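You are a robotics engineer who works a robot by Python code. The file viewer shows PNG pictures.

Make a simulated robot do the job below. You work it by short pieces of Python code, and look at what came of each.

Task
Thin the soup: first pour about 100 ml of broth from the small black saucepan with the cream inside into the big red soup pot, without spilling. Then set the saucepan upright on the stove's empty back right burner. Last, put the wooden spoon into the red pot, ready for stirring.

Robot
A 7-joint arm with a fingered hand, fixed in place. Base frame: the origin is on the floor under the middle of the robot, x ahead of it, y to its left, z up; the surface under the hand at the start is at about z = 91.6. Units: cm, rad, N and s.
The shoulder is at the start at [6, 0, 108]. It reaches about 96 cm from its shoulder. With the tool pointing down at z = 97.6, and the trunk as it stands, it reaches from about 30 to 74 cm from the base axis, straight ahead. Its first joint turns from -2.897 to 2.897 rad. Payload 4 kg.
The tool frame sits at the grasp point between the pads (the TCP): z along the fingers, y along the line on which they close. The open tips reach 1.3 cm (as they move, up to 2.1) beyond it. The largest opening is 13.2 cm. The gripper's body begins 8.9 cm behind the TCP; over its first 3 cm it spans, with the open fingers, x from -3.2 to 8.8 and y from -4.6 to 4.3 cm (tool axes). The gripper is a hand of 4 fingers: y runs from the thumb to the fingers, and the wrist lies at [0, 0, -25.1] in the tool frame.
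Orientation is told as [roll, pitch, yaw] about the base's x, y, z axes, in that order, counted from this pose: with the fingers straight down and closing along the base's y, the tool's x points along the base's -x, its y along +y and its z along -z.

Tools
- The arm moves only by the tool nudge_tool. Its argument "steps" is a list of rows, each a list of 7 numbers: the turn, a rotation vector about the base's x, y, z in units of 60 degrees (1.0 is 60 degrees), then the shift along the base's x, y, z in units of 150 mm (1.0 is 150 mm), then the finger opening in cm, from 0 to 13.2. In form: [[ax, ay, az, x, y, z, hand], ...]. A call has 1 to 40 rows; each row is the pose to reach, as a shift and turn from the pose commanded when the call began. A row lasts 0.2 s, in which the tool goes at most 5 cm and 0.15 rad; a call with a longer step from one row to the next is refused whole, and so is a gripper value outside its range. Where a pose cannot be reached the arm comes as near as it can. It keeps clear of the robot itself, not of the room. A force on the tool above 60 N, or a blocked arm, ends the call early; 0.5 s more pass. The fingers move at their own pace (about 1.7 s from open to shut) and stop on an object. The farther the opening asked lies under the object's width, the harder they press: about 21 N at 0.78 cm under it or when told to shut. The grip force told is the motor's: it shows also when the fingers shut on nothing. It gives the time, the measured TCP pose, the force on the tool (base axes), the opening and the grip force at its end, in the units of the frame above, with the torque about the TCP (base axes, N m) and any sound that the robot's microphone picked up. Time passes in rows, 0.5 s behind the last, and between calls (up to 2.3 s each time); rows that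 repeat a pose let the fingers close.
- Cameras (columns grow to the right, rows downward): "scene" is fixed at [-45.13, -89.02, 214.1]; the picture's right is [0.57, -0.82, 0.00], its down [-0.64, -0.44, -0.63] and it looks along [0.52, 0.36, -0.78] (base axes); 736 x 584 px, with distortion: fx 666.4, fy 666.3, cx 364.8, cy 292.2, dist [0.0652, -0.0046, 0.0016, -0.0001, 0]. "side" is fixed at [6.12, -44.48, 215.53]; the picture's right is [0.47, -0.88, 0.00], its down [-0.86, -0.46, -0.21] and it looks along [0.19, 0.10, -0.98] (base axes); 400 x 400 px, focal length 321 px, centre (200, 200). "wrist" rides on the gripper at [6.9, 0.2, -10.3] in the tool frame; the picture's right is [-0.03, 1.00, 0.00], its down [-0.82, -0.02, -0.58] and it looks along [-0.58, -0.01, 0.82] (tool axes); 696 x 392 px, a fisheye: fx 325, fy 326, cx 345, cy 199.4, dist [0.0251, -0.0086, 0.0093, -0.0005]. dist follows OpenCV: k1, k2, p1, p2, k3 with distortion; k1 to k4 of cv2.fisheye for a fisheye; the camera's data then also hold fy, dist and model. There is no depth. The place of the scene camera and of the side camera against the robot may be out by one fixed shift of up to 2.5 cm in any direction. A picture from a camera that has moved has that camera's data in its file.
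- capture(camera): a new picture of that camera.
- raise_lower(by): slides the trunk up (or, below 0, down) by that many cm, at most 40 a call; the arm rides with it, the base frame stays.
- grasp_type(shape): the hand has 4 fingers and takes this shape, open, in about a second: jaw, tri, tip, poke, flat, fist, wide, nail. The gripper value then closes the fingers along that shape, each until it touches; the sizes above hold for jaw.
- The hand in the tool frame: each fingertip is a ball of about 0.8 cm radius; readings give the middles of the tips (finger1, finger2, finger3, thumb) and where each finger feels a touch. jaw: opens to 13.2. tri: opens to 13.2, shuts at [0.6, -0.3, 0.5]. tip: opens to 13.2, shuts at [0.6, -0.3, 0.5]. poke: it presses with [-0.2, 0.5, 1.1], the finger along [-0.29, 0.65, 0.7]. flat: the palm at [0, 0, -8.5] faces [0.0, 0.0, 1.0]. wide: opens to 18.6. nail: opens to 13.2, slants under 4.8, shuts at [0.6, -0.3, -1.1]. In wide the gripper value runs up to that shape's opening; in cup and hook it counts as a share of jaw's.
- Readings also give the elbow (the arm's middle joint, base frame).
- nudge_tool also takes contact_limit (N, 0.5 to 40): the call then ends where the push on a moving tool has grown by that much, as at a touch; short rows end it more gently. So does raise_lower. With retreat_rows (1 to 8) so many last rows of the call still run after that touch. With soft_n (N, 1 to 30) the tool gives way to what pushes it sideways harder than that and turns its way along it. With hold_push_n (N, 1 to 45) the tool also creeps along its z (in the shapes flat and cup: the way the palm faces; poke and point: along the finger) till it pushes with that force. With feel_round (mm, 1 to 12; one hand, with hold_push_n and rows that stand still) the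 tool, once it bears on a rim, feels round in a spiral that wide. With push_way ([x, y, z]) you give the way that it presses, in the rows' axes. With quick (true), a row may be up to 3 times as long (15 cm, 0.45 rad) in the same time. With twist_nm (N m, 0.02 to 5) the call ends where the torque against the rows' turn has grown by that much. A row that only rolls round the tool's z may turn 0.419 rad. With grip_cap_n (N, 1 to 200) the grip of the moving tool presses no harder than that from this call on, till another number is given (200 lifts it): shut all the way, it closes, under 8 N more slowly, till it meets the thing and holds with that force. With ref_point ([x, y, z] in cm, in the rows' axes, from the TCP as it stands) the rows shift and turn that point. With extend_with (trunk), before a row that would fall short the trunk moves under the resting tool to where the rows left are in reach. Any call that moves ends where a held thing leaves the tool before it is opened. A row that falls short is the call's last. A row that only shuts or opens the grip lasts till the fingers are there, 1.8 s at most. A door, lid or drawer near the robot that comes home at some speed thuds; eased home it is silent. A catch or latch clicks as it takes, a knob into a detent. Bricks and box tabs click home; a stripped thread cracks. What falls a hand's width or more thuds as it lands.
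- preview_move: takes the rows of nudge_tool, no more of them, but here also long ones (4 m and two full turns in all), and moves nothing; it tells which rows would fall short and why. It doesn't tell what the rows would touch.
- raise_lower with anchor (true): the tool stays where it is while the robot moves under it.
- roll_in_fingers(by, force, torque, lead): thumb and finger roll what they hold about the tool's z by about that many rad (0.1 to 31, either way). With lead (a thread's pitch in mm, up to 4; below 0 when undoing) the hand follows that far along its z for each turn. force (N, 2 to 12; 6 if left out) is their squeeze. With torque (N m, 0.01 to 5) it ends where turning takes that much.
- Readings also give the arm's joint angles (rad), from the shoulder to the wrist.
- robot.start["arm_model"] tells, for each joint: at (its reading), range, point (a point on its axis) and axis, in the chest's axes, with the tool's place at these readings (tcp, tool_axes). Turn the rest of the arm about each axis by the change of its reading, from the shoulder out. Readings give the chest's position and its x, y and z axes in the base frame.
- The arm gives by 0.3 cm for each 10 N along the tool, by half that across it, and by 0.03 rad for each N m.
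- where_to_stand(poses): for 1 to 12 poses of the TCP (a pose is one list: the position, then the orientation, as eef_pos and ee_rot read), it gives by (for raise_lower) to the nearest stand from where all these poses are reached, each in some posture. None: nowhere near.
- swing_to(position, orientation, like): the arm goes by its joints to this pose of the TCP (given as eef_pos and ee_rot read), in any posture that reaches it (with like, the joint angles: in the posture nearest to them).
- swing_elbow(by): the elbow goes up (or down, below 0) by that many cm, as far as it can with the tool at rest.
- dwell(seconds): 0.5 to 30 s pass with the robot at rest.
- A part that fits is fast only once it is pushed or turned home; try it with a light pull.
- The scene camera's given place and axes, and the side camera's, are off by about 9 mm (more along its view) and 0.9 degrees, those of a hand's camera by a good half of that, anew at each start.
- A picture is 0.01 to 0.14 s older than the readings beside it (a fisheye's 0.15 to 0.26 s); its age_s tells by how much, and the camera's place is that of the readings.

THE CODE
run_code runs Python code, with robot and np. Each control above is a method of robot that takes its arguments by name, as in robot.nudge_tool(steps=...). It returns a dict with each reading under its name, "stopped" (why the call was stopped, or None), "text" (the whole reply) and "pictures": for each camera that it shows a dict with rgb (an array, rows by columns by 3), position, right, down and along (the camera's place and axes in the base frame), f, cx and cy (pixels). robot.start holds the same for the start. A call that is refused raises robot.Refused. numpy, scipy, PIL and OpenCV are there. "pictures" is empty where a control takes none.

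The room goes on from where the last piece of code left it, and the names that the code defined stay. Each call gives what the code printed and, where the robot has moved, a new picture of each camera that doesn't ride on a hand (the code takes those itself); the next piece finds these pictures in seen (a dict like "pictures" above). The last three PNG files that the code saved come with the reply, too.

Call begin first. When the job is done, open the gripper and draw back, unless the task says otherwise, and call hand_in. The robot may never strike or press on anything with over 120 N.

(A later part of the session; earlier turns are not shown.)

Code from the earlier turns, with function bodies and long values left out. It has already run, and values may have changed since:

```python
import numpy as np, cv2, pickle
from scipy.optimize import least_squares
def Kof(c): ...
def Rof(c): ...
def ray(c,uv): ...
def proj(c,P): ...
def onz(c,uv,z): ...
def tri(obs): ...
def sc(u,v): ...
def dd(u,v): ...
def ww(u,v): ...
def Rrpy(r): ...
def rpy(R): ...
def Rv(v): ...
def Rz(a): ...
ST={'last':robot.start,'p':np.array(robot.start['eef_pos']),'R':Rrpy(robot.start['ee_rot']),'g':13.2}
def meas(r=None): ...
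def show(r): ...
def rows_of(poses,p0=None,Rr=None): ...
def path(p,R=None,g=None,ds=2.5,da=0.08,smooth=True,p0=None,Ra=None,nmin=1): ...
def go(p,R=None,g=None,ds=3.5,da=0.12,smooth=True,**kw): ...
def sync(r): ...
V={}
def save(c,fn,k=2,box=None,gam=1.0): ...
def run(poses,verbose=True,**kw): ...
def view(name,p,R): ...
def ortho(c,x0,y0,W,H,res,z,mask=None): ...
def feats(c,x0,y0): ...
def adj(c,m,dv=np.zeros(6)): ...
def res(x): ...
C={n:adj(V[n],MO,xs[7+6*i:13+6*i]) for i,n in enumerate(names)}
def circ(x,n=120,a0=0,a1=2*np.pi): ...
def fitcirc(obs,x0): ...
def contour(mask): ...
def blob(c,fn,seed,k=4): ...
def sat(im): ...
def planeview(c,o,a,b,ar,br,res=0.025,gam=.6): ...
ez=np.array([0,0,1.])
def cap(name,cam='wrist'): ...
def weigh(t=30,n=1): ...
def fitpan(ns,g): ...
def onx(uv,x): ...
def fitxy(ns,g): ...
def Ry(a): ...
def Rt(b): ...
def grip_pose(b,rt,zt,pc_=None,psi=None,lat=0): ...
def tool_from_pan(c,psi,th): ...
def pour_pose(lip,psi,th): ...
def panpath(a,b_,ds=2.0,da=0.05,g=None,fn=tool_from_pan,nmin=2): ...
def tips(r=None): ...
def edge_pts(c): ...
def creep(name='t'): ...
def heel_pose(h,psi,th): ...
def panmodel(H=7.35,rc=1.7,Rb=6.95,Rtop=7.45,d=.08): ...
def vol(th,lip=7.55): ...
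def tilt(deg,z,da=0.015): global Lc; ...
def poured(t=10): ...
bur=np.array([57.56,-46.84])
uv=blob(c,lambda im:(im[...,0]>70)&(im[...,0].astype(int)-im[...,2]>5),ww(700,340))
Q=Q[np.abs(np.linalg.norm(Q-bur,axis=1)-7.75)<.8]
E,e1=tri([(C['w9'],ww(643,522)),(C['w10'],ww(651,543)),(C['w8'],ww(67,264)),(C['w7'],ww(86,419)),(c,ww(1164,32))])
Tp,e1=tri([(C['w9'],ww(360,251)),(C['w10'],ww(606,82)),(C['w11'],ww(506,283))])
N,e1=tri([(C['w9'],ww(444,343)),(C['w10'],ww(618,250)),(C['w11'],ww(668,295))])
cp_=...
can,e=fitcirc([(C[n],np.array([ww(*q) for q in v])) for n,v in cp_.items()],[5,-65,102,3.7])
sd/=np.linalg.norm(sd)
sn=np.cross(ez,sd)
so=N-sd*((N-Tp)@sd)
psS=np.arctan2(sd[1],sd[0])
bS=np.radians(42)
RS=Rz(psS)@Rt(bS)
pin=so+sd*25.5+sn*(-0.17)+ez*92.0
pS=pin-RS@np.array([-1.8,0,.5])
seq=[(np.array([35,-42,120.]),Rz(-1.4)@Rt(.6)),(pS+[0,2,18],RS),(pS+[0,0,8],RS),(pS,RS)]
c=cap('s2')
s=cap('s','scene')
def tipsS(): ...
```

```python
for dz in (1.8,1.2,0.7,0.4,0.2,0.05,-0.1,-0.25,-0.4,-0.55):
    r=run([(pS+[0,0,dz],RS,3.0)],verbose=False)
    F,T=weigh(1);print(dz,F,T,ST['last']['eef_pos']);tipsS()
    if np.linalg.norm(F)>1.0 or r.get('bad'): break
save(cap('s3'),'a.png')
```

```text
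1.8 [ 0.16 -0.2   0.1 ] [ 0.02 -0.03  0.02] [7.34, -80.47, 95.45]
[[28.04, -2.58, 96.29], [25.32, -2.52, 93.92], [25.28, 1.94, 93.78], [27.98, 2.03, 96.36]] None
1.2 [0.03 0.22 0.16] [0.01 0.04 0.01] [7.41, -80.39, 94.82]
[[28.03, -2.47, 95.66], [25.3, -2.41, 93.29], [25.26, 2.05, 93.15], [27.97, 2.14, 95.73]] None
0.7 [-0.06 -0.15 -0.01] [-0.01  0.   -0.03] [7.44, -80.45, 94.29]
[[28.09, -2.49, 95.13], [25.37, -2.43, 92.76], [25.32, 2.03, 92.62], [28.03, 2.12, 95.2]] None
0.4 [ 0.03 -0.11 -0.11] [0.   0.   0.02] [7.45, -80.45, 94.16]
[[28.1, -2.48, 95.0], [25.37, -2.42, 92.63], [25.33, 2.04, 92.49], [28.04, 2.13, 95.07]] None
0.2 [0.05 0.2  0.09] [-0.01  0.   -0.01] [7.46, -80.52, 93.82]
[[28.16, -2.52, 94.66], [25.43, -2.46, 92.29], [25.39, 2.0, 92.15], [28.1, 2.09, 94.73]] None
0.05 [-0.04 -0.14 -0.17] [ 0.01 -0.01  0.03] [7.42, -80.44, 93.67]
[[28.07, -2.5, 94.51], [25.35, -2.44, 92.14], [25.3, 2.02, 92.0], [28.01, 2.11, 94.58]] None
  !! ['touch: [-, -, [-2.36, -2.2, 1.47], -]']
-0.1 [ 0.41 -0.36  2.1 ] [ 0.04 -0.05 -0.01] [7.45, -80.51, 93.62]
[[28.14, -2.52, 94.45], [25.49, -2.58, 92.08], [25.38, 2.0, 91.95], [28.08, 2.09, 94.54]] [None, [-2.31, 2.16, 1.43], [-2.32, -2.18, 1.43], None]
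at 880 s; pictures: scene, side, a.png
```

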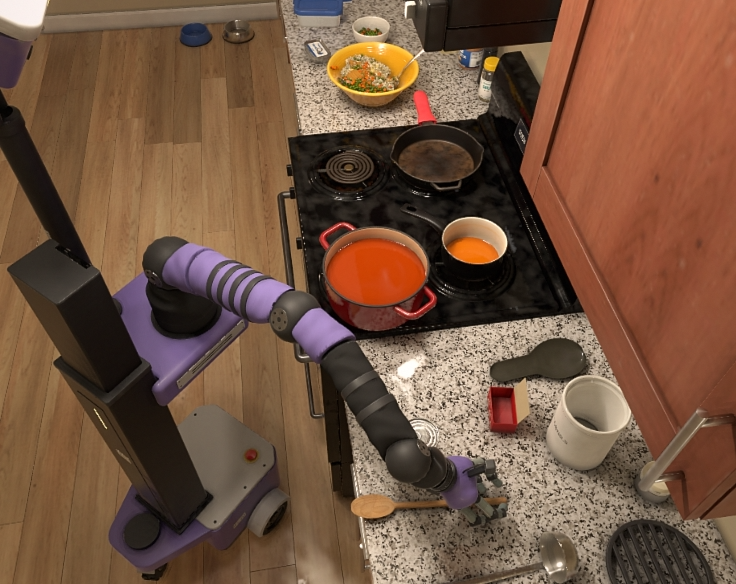

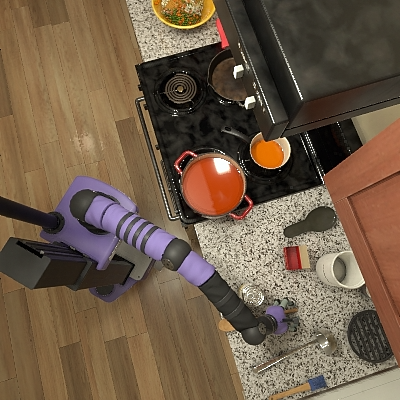

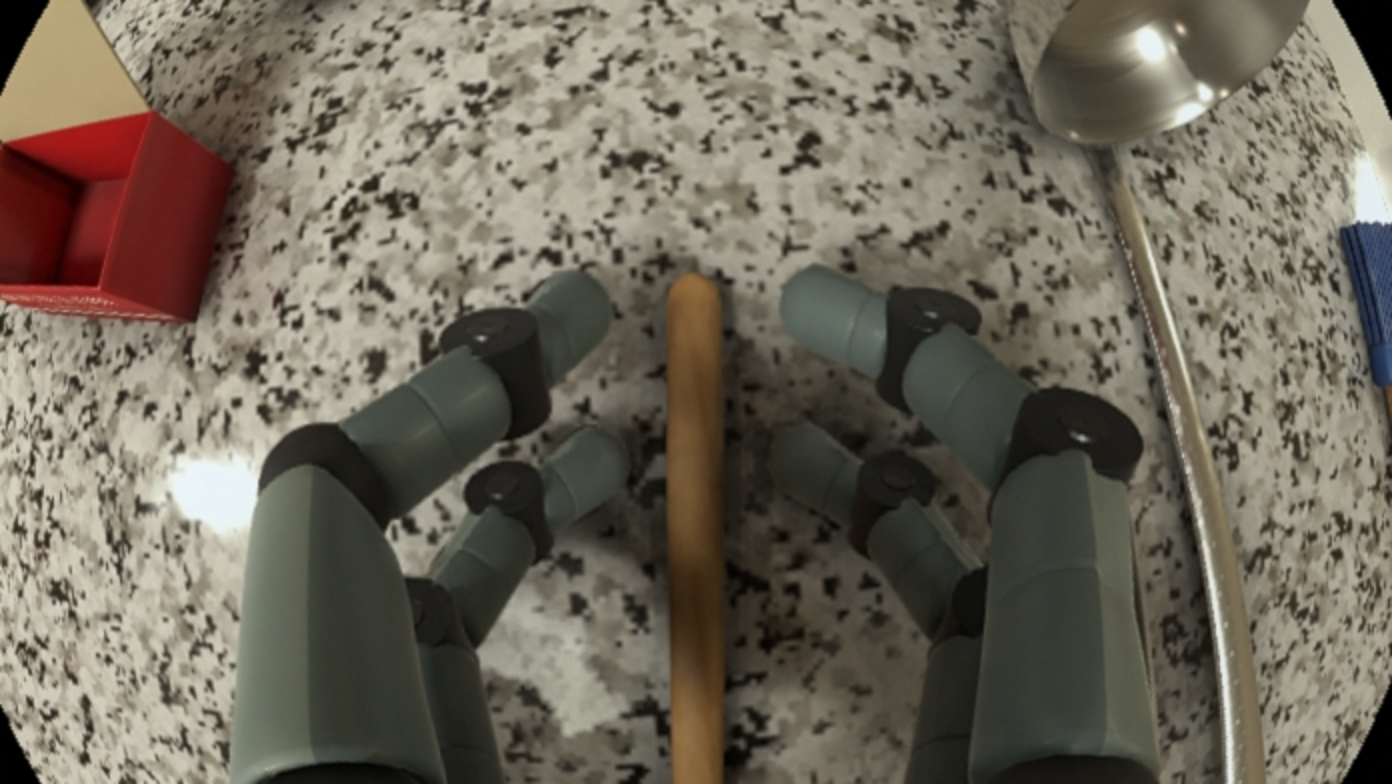

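```python
p=pS+[0,0,-0.1]
r=run([(p,RS,0.0)]*4);print(weigh(3));tipsS();print(ST['last']['fingertips'],ST['last']['grasp_force'])
save(cap('s4'),'a.png')
for dz in (0.3,0.8,1.5):
    r=run([(p+[0,0,dz],RS,0.0)],verbose=False)
    if r.get('bad'): break
print(weigh(3));tipsS()
save(cap('s5'),'b.png');s=cap('s','scene');save(s,'c.png',5,box=(330,370,560,560))
```

```text
!! ['mean force: [0.9, 0.06, 3.15]', 'touch: [-, [-2.09, 0.43, 0.93], [-2.03, -0.51, 0.85], -]']
t 882.1 pos [7.43, -80.53, 93.84] rot [0.005, 0.736, 2.269] F [0.9, -1.0, 8.2] T [0.08, 0.06, -0.03] w 0.14 gf 20.9 stop None
   q [1.511, 1.241, -0.651, 0.695, 1.367, 1.047, 0.237] elb [5.86, -36.04, 117.17]
(array([ 0.48, -1.27,  7.02]), array([ 0.02,  0.02, -0.04]))
[[27.95, -0.96, 94.78], [25.39, -1.14, 92.28], [25.35, 0.58, 92.33], [28.01, 0.14, 94.72]] [None, [-2.14, 0.37, 0.93], [-2.08, -0.5, 0.76], None]
[[1.75, 0.67, 0.32], [-1.83, 0.84, 0.45], [-1.82, -0.88, 0.38], [1.76, -0.43, 0.4]] 20.7
  !! ['touch: [-, [-2.12, 0.33, 0.91], [-1.96, -0.48, 0.8], -]']
  !! ['touch: [-, [-2.1, 0.45, 1.2], [-2.13, -0.69, 1.21], -]']
  !! ['touch: [-, [-2.08, 0.57, 1.19], [-2.09, -0.69, 1.22], -]']
(array([ 0.09,  0.03, -0.28]), array([-0.05, -0.02, -0.02]))
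[[28.01, -0.87, 95.93], [25.49, -0.85, 93.48], [25.39, 0.59, 93.51], [28.06, 0.23, 95.88]] [None, [-2.08, 0.47, 1.24], [-2.04, -0.74, 1.15], None]
at 890 s; pictures: scene, side, a.png, b.png, c.png
```

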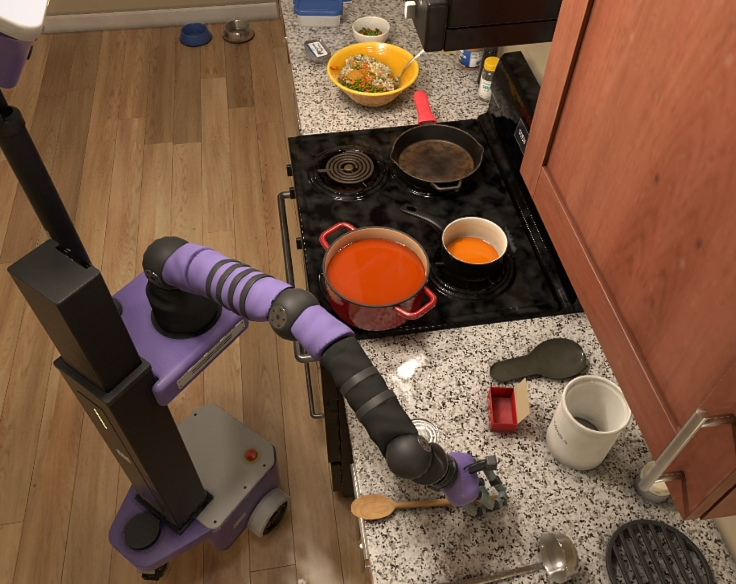

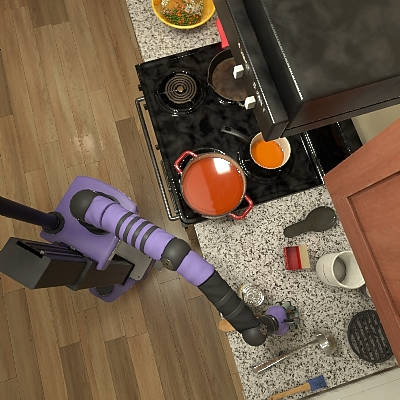

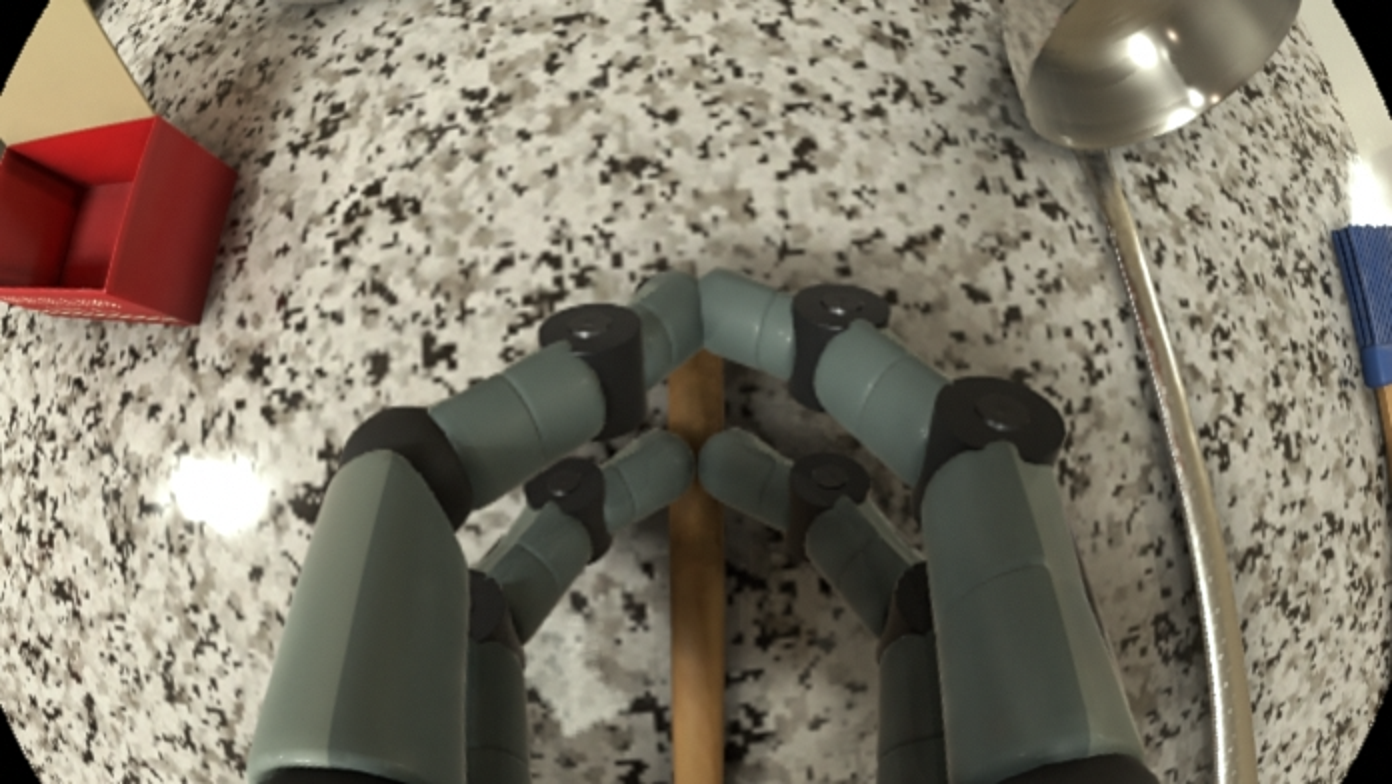

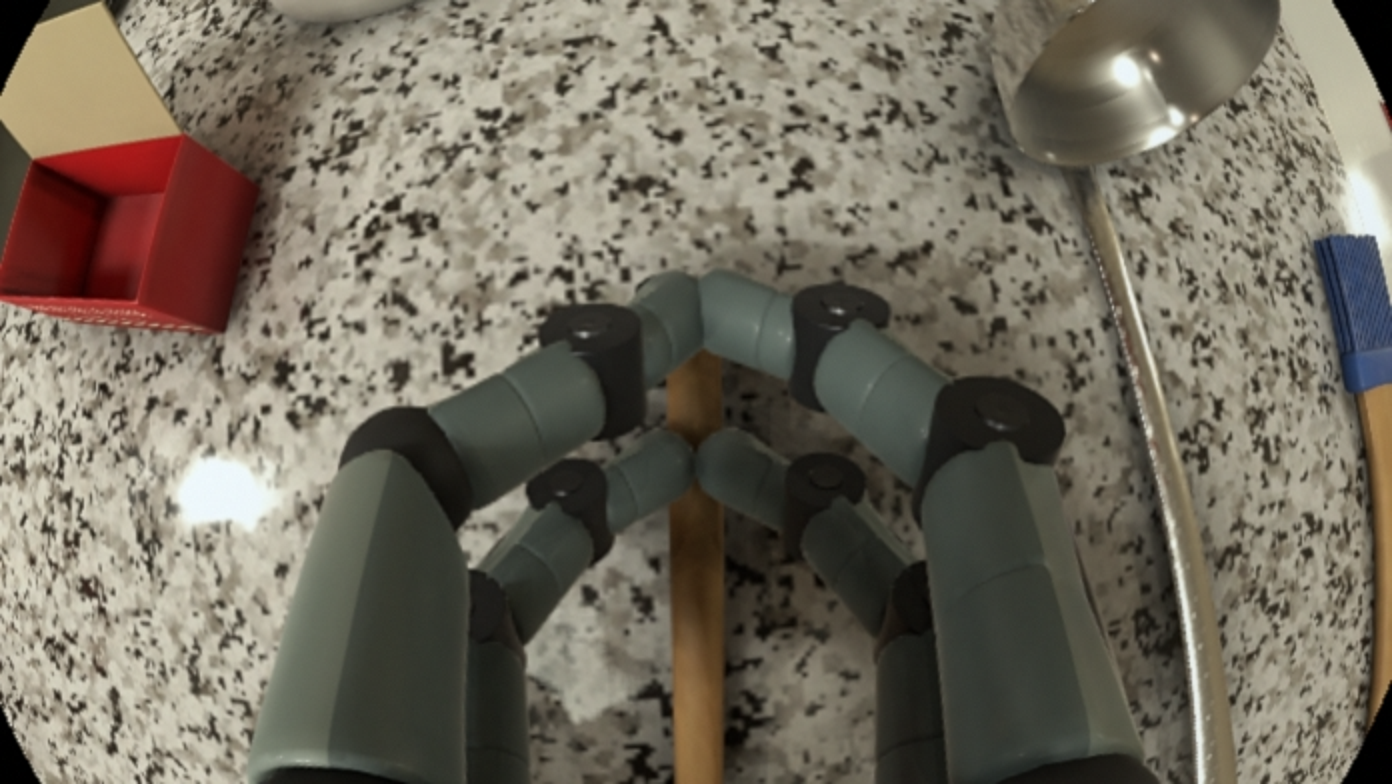

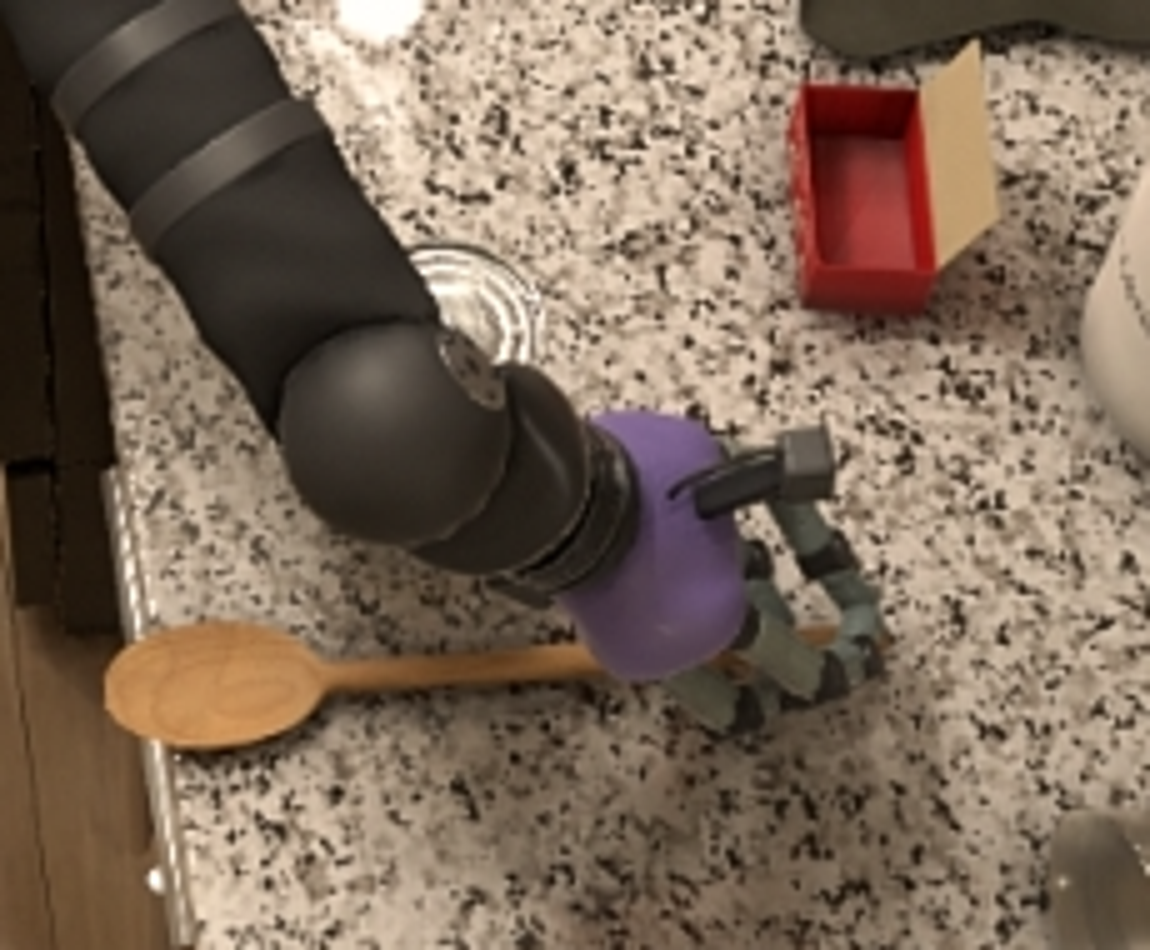

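```python
r=go(pS+[0,0,0.2],RS,0.0,ds=.4)
r=run([(pS+[0,0,0.2],RS,3.0)]*3)
r=go(pS+[0,0,6],RS,3.0,ds=1.2)
r=go(pS+[0,2,19],RS,3.0)
r=robot.grasp_type(shape='nail');print(r['text']);ST['last']=r
r=run([(ST['p'],RS,3.0)]*4);print(r['fingertips'])
save(cap('n1'),'a.png',gam=.8);s=cap('s','scene');save(s,'b.png',6,box=(380,340,560,520),gam=.7)
r=run([(ST['p'],RS,1.2)]*4);print(r['fingertips'])
save(cap('n2'),'c.png',gam=.8)
```

```text
!! ['touch: [-, [-2.13, 0.44, 1.25], [-2.16, -0.75, 1.2], -]']
t 890.7 pos [7.42, -80.57, 93.99] rot [0.001, 0.734, 2.269] F [0.8, 0.2, 3.9] T [0.0, 0.03, 0.01] w 0.1 gf 20.6 stop None
   q [1.513, 1.237, -0.648, 0.693, 1.358, 1.049, 0.241] elb [5.89, -35.95, 117.37]
  !! ['mean force: [-0.07, 0.03, 0.95]']
t 892.1 pos [7.33, -80.39, 93.93] rot [-0.001, 0.734, 2.267] F [-0.4, 0.3, -1.0] T [0.02, -0.01, 0.04] w 3.11 gf 0.0 stop None
   q [1.513, 1.239, -0.646, 0.693, 1.358, 1.049, 0.241] elb [5.69, -36.08, 117.48]
t 894.1 pos [7.44, -80.49, 99.58] rot [-0.003, 0.734, 2.267] F [-0.5, 0.1, -0.1] T [0.02, -0.02, 0.04] w 3.09 gf 0.0 stop None
   q [1.529, 1.189, -0.667, 0.616, 1.302, 1.122, 0.347] elb [5.0, -35.71, 119.0]
t 895.6 pos [7.34, -78.52, 112.57] rot [0.002, 0.733, 2.269] F [0.9, 1.2, -0.3] T [0.02, 0.03, 0.0] w 3.09 gf 0.0 stop None
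   q [1.593, 1.093, -0.686, 0.377, 1.21, 1.318, 0.588] elb [2.62, -33.94, 122.43]
clock: 896.5
eef_pos: [7.59, -78.42, 112.52]
ee_rot: [0.0, 0.734, 2.268]
wrist_force: [-0.3, 0.3, 0.8]
ft_torque: [0.01, 0.02, -0.03]
gripper_width: 12.31
grasp_force: 0.1
shape: nail
fingertips: [[1.76, 7.28, 0.58], [-1.79, 7.24, 0.59], [-1.8, -7.36, 0.6], [1.85, -7.22, 0.62]]
joint angles: [1.593, 1.093, -0.686, 0.379, 1.21, 1.318, 0.586]
elbow: [3.0, -34.05, 122.65]
trunk travel left (down, up): [-52.5, 6.5]
chest position: [0.06, -0.01, 108.05]
chest axes: [[1.0, -0.0001, -0.0001], [0.0001, 1.0, 0.0001], [0.0001, -0.0001, 1.0]]
  !! ['mean force: [-0.04, 0.07, -0.03]']
t 899.3 pos [7.59, -78.42, 112.52] rot [0.0, 0.734, 2.268] F [0.2, 0.1, -0.3] T [0.02, -0.01, 0.04] w 3.1 gf 0.1 stop None
   q [1.593, 1.093, -0.686, 0.379, 1.21, 1.318, 0.586] elb [3.0, -34.05, 122.65]
[[1.78, 2.32, -1.12], [-1.88, 2.29, -1.12], [-1.76, -2.31, -1.19], [1.83, -2.33, -1.07]]
  !! ['mean force: [0.09, -0.22, -0.24]']
t 901.1 pos [7.59, -78.42, 112.52] rot [0.0, 0.734, 2.268] F [-0.3, 0.2, -0.6] T [-0.02, 0.02, 0.02] w 1.16 gf 0.0 stop None
   q [1.593, 1.093, -0.686, 0.379, 1.21, 1.318, 0.586] elb [3.0, -34.05, 122.65]
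[[1.77, 1.3, -1.13], [-1.83, 1.4, -1.14], [-1.88, -1.41, -1.1], [1.85, -1.39, -1.15]]
at 901 s; pictures: scene, side, a.png, b.png, c.png
```

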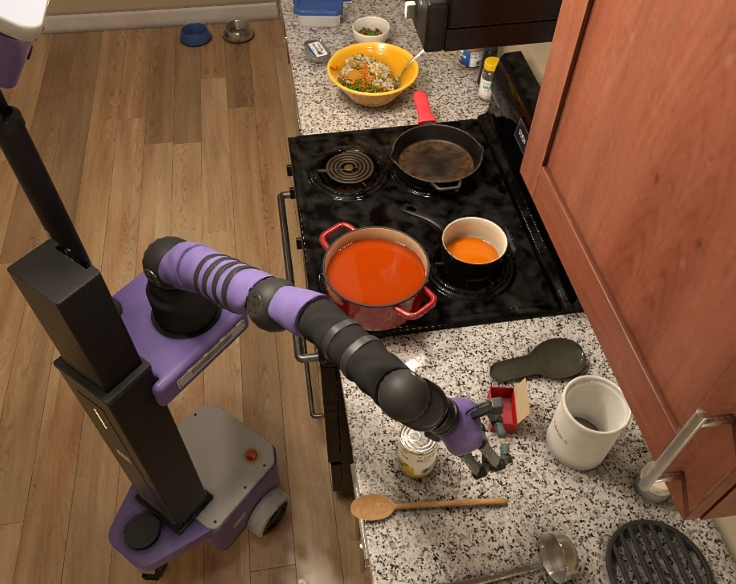

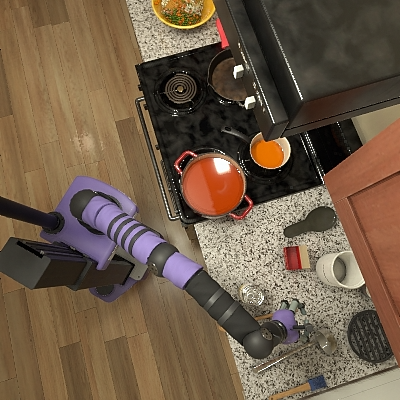

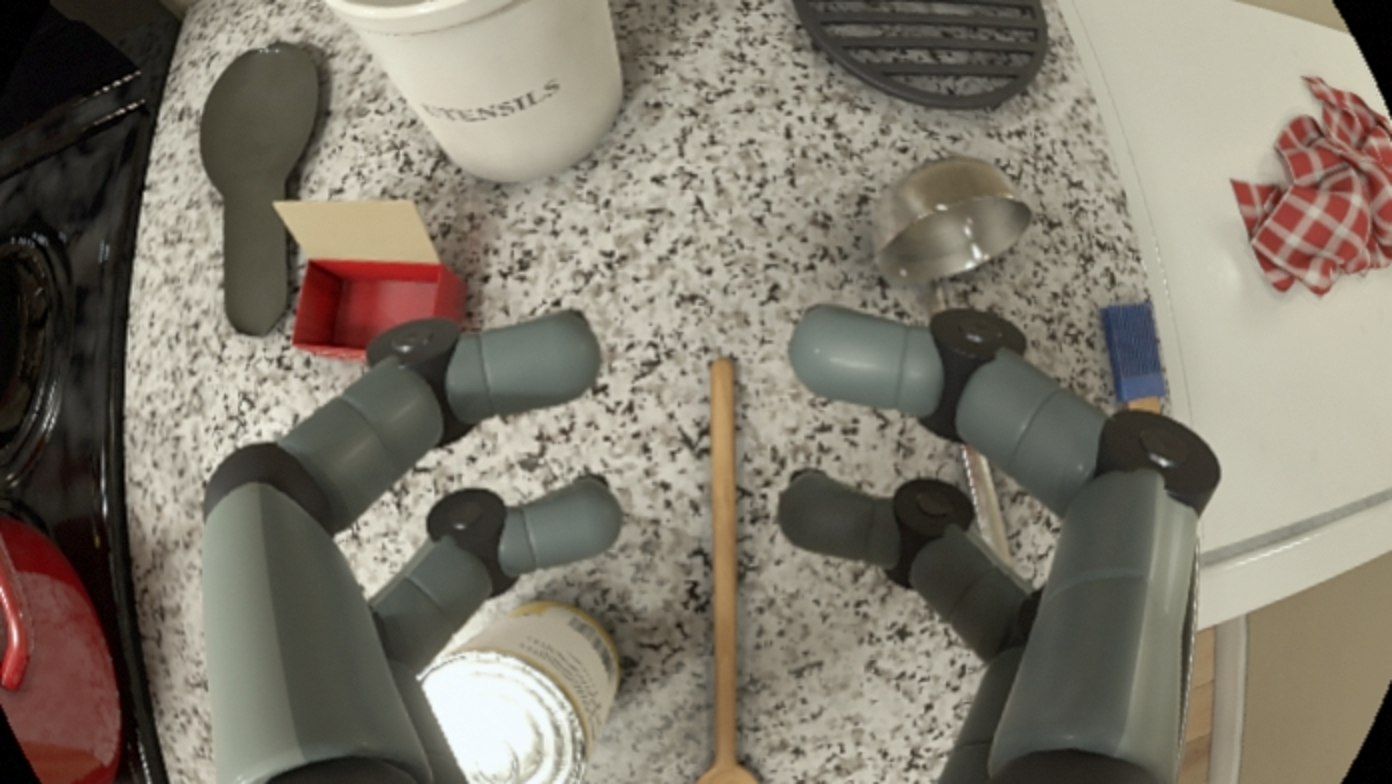

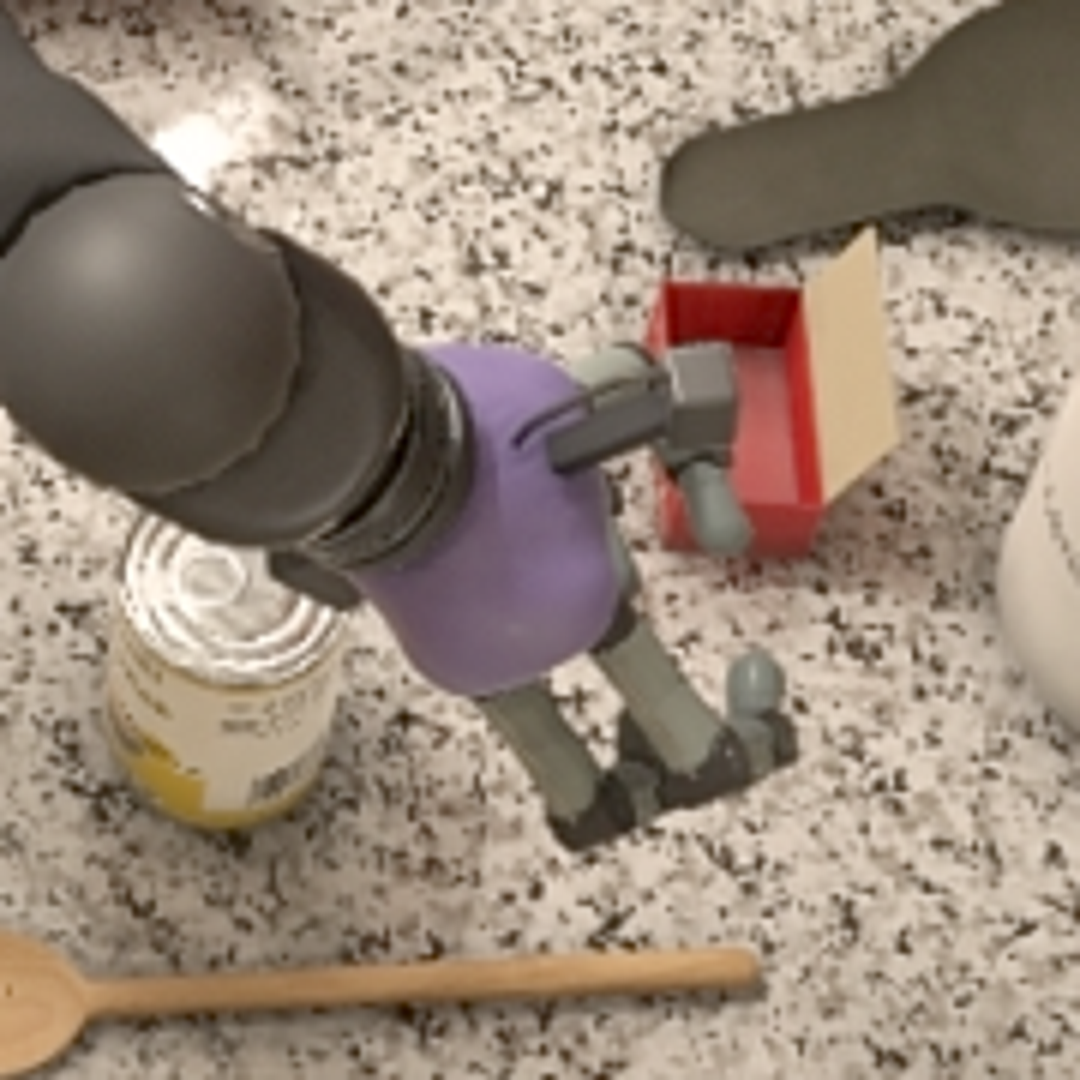

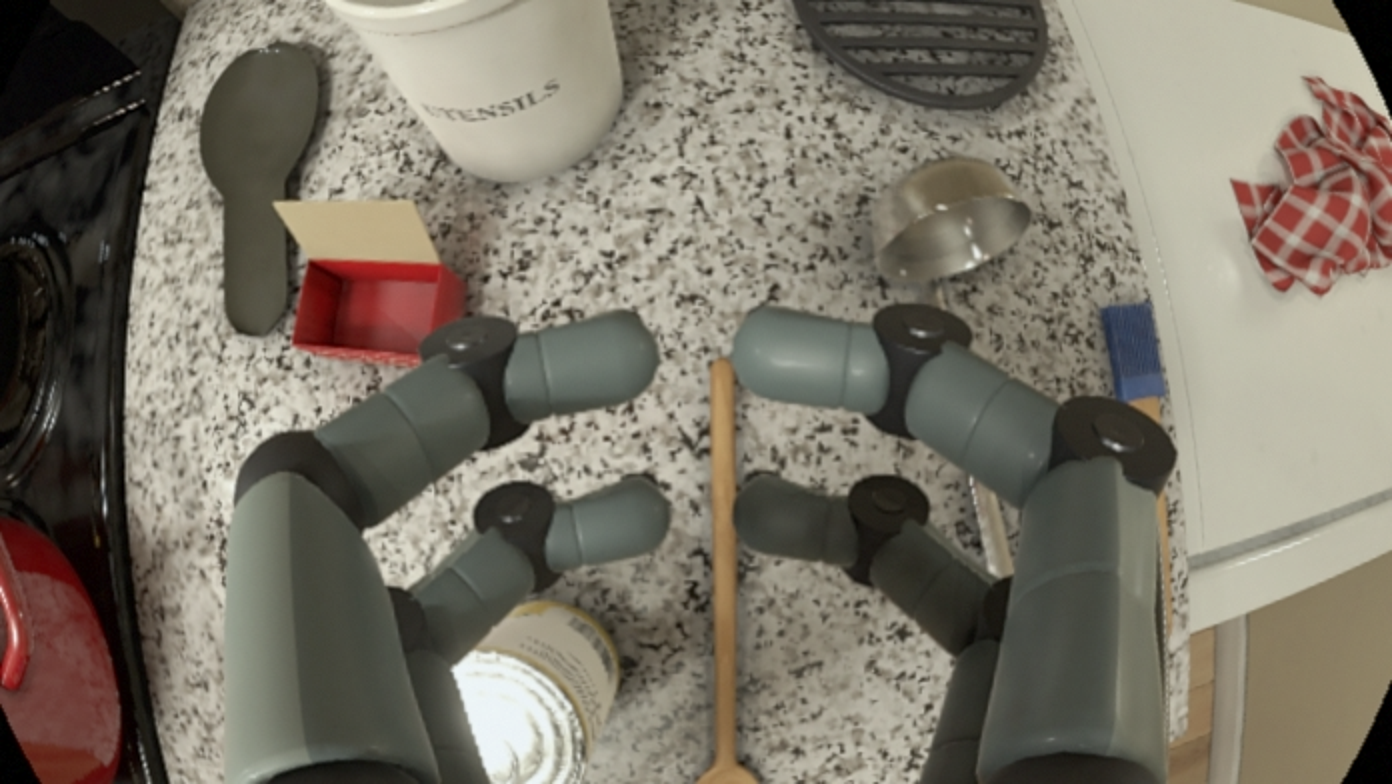

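```python
bS=np.radians(40);RS=Rz(psS)@Rt(bS)
pin=so+sd*25.4+sn*(-0.22)+ez*91.95
pS=pin-RS@np.array([-1.8,0,-1.12]);print(pS)
r=go(pS+[0,0,9],RS,2.8)
r=go(pS+[0,0,1.5],RS,2.8,ds=.8,contact_limit=2.5);print(weigh(1));tipsS()
c=cap('s2');save(planeview(c,so+ez*91.7,sd,sn,(14,33),(-5,5),gam=1,res=.02),'b.png',1)
if not r.get('bad'):
  for dz in (0.8,0.4,0.2,0.05,-0.1,-0.25,-0.4,-0.55):
    r=run([(pS+[0,0,dz],RS,2.8)],verbose=False)
    F,T=weigh(1);print(dz,F,T,ST['last']['eef_pos']);tipsS()
    if np.linalg.norm(F)>1.2 or r.get('bad'): break
save(cap('s3'),'a.png')
```

```text
[  8.162 -81.297  92.249]
t 902.9 pos [8.09, -81.28, 101.26] rot [-0.005, 0.709, 2.264] F [-0.8, -0.5, 0.0] T [0.05, 0.02, 0.03] w 2.67 gf 0.0 stop None
   q [1.627, 1.307, -0.656, 0.223, 1.201, 1.222, 0.604] elb [1.29, -36.44, 114.87]
t 906.8 pos [8.01, -81.33, 93.96] rot [-0.006, 0.705, 2.262] F [0.5, 0.0, -0.5] T [-0.04, 0.0, 0.0] w 2.67 gf 0.0 stop None
   q [1.534, 1.306, -0.698, 0.527, 1.34, 1.094, 0.367] elb [4.92, -36.12, 114.82]
(array([ 0.05,  0.06, -0.2 ]), array([-0.03, -0.01, -0.01]))
[[28.12, -2.54, 95.93], [25.24, -2.58, 93.71], [25.3, 1.83, 93.69], [28.12, 1.82, 96.0]] None
0.8 [ 0.13 -0.13  0.13] [-0.04  0.04 -0.01] [8.07, -81.38, 93.18]
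[[28.2, -2.54, 95.12], [25.32, -2.58, 92.9], [25.38, 1.83, 92.88], [28.2, 1.82, 95.19]] None
0.4 [0.12 0.17 0.1 ] [0.01 0.01 0.01] [8.03, -81.4, 92.8]
[[28.19, -2.59, 94.74], [25.31, -2.62, 92.52], [25.36, 1.79, 92.5], [28.19, 1.77, 94.81]] None
0.2 [-0.21  0.05 -0.36] [0.02 0.   0.01] [7.97, -81.25, 92.53]
[[28.03, -2.54, 94.47], [25.16, -2.57, 92.25], [25.21, 1.84, 92.23], [28.04, 1.82, 94.54]] None
0.05 [-0.21 -0.05  0.03] [0.   0.01 0.  ] [8.01, -81.31, 92.35]
[[28.11, -2.54, 94.29], [25.23, -2.58, 92.07], [25.28, 1.83, 92.05], [28.11, 1.82, 94.36]] None
  !! ['touch: [-, -, [-2.36, -1.73, -0.3], -]']
-0.1 [ 0.31 -0.19  0.75] [-0.03  0.04  0.04] [8.06, -81.28, 92.26]
[[28.11, -2.49, 94.2], [25.24, -2.52, 91.98], [25.29, 1.89, 91.96], [28.12, 1.87, 94.27]] [None, [-2.32, 1.72, -0.3], [-2.25, -1.67, -0.3], None]
  !! ['touch: [-, [-2.29, 1.69, -0.29], [-2.36, -1.76, -0.24], -]']
-0.25 [ 0.31 -0.49  3.39] [ 0.05  0.07 -0.03] [8.08, -81.29, 92.24]
[[28.14, -2.47, 94.19], [25.27, -2.52, 91.96], [25.31, 1.89, 91.93], [28.13, 1.89, 94.25]] [None, [-2.27, 1.73, -0.23], [-2.3, -1.65, -0.29], None]
at 917 s; pictures: scene, side, b.png, a.png
```

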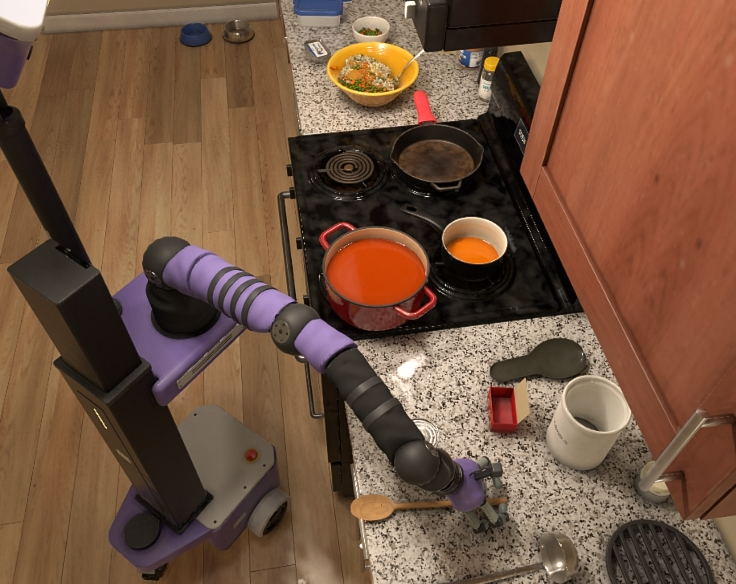

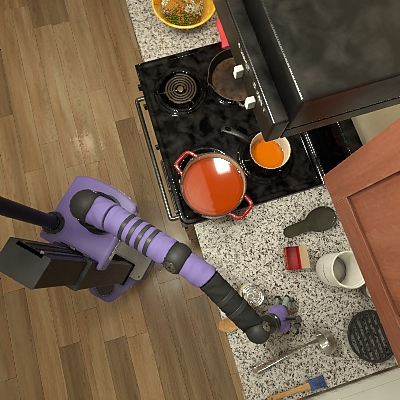

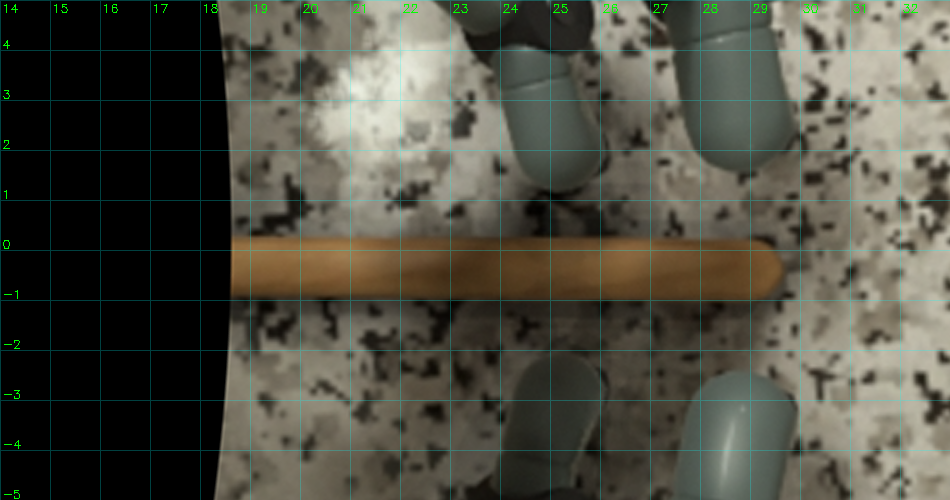

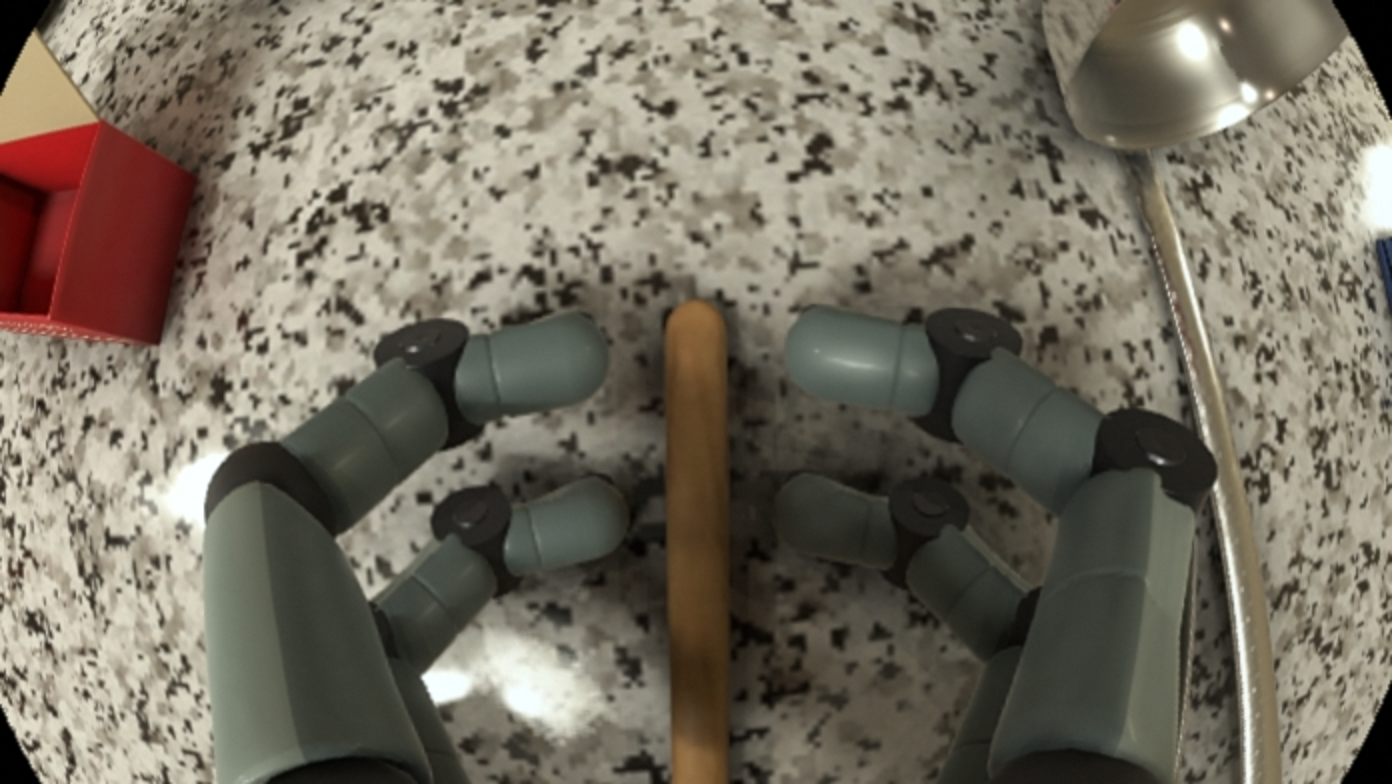

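```python
p=pS+[0,0,-0.3]
r=run([(p,RS,0.0)]*5,grip_cap_n=6);print(weigh(3));tipsS();print(ST['last']['fingertips'],ST['last']['grasp_force'])
save(cap('s4'),'a.png')
for dz in (0.3,0.8,1.5):
    r=run([(p+[0,0,dz],RS,0.0)],verbose=False)
    if r.get('bad'): break
print(weigh(3));tipsS();print(ST['last']['fingertips'],ST['last']['grasp_force'])
save(cap('s5'),'b.png');s=cap('s','scene');save(s,'c.png',5,box=(330,370,560,560))
```

```text
!! ['mean force: [0.39, -0.68, 2.7]', 'touch: [-, [-2.01, 0.65, -0.95], [-2.03, -0.58, -0.84], -]']
t 918.9 pos [8.06, -81.27, 92.27] rot [-0.004, 0.706, 2.266] F [-0.4, 0.1, 3.2] T [0.05, 0.07, 0.0] w 0.17 gf 5.6 stop None
   q [1.529, 1.318, -0.684, 0.553, 1.346, 1.068, 0.335] elb [4.92, -36.51, 114.3]
(array([ 0.03, -0.05,  3.14]), array([ 0.04,  0.03, -0.05]))
[[27.99, -0.69, 94.2], [25.31, -1.5, 92.04], [25.31, 0.92, 91.92], [28.13, 0.44, 94.2]] [None, [-2.01, 0.7, -0.84], [-2.01, -0.54, -0.88], None]
[[1.69, 0.41, -1.1], [-1.75, 1.21, -1.19], [-1.83, -1.21, -1.09], [1.8, -0.72, -1.0]] 5.8
  !! ['touch: [-, [-2.02, 0.59, -1.0], [-1.81, -0.59, -1.01], -]']
  !! ['touch: [-, [-2.02, 0.66, -0.99], [-1.9, -0.61, -1.07], -]']
  !! ['touch: [-, [-1.84, 0.63, -1.0], [-1.89, -0.69, -0.94], -]']
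(array([ 0.04, -0.04, -0.2 ]), array([-0.02,  0.  , -0.04]))
[[27.94, -0.8, 95.34], [25.27, -1.61, 93.12], [25.27, 0.82, 93.06], [28.09, 0.34, 95.34]] [None, [-1.85, 0.56, -0.96], [-1.87, -0.56, -0.95], None]
[[1.69, 0.41, -1.1], [-1.79, 1.22, -1.15], [-1.83, -1.21, -1.09], [1.8, -0.72, -1.0]] 6.3
at 927 s; pictures: scene, side, a.png, b.png, c.png
```

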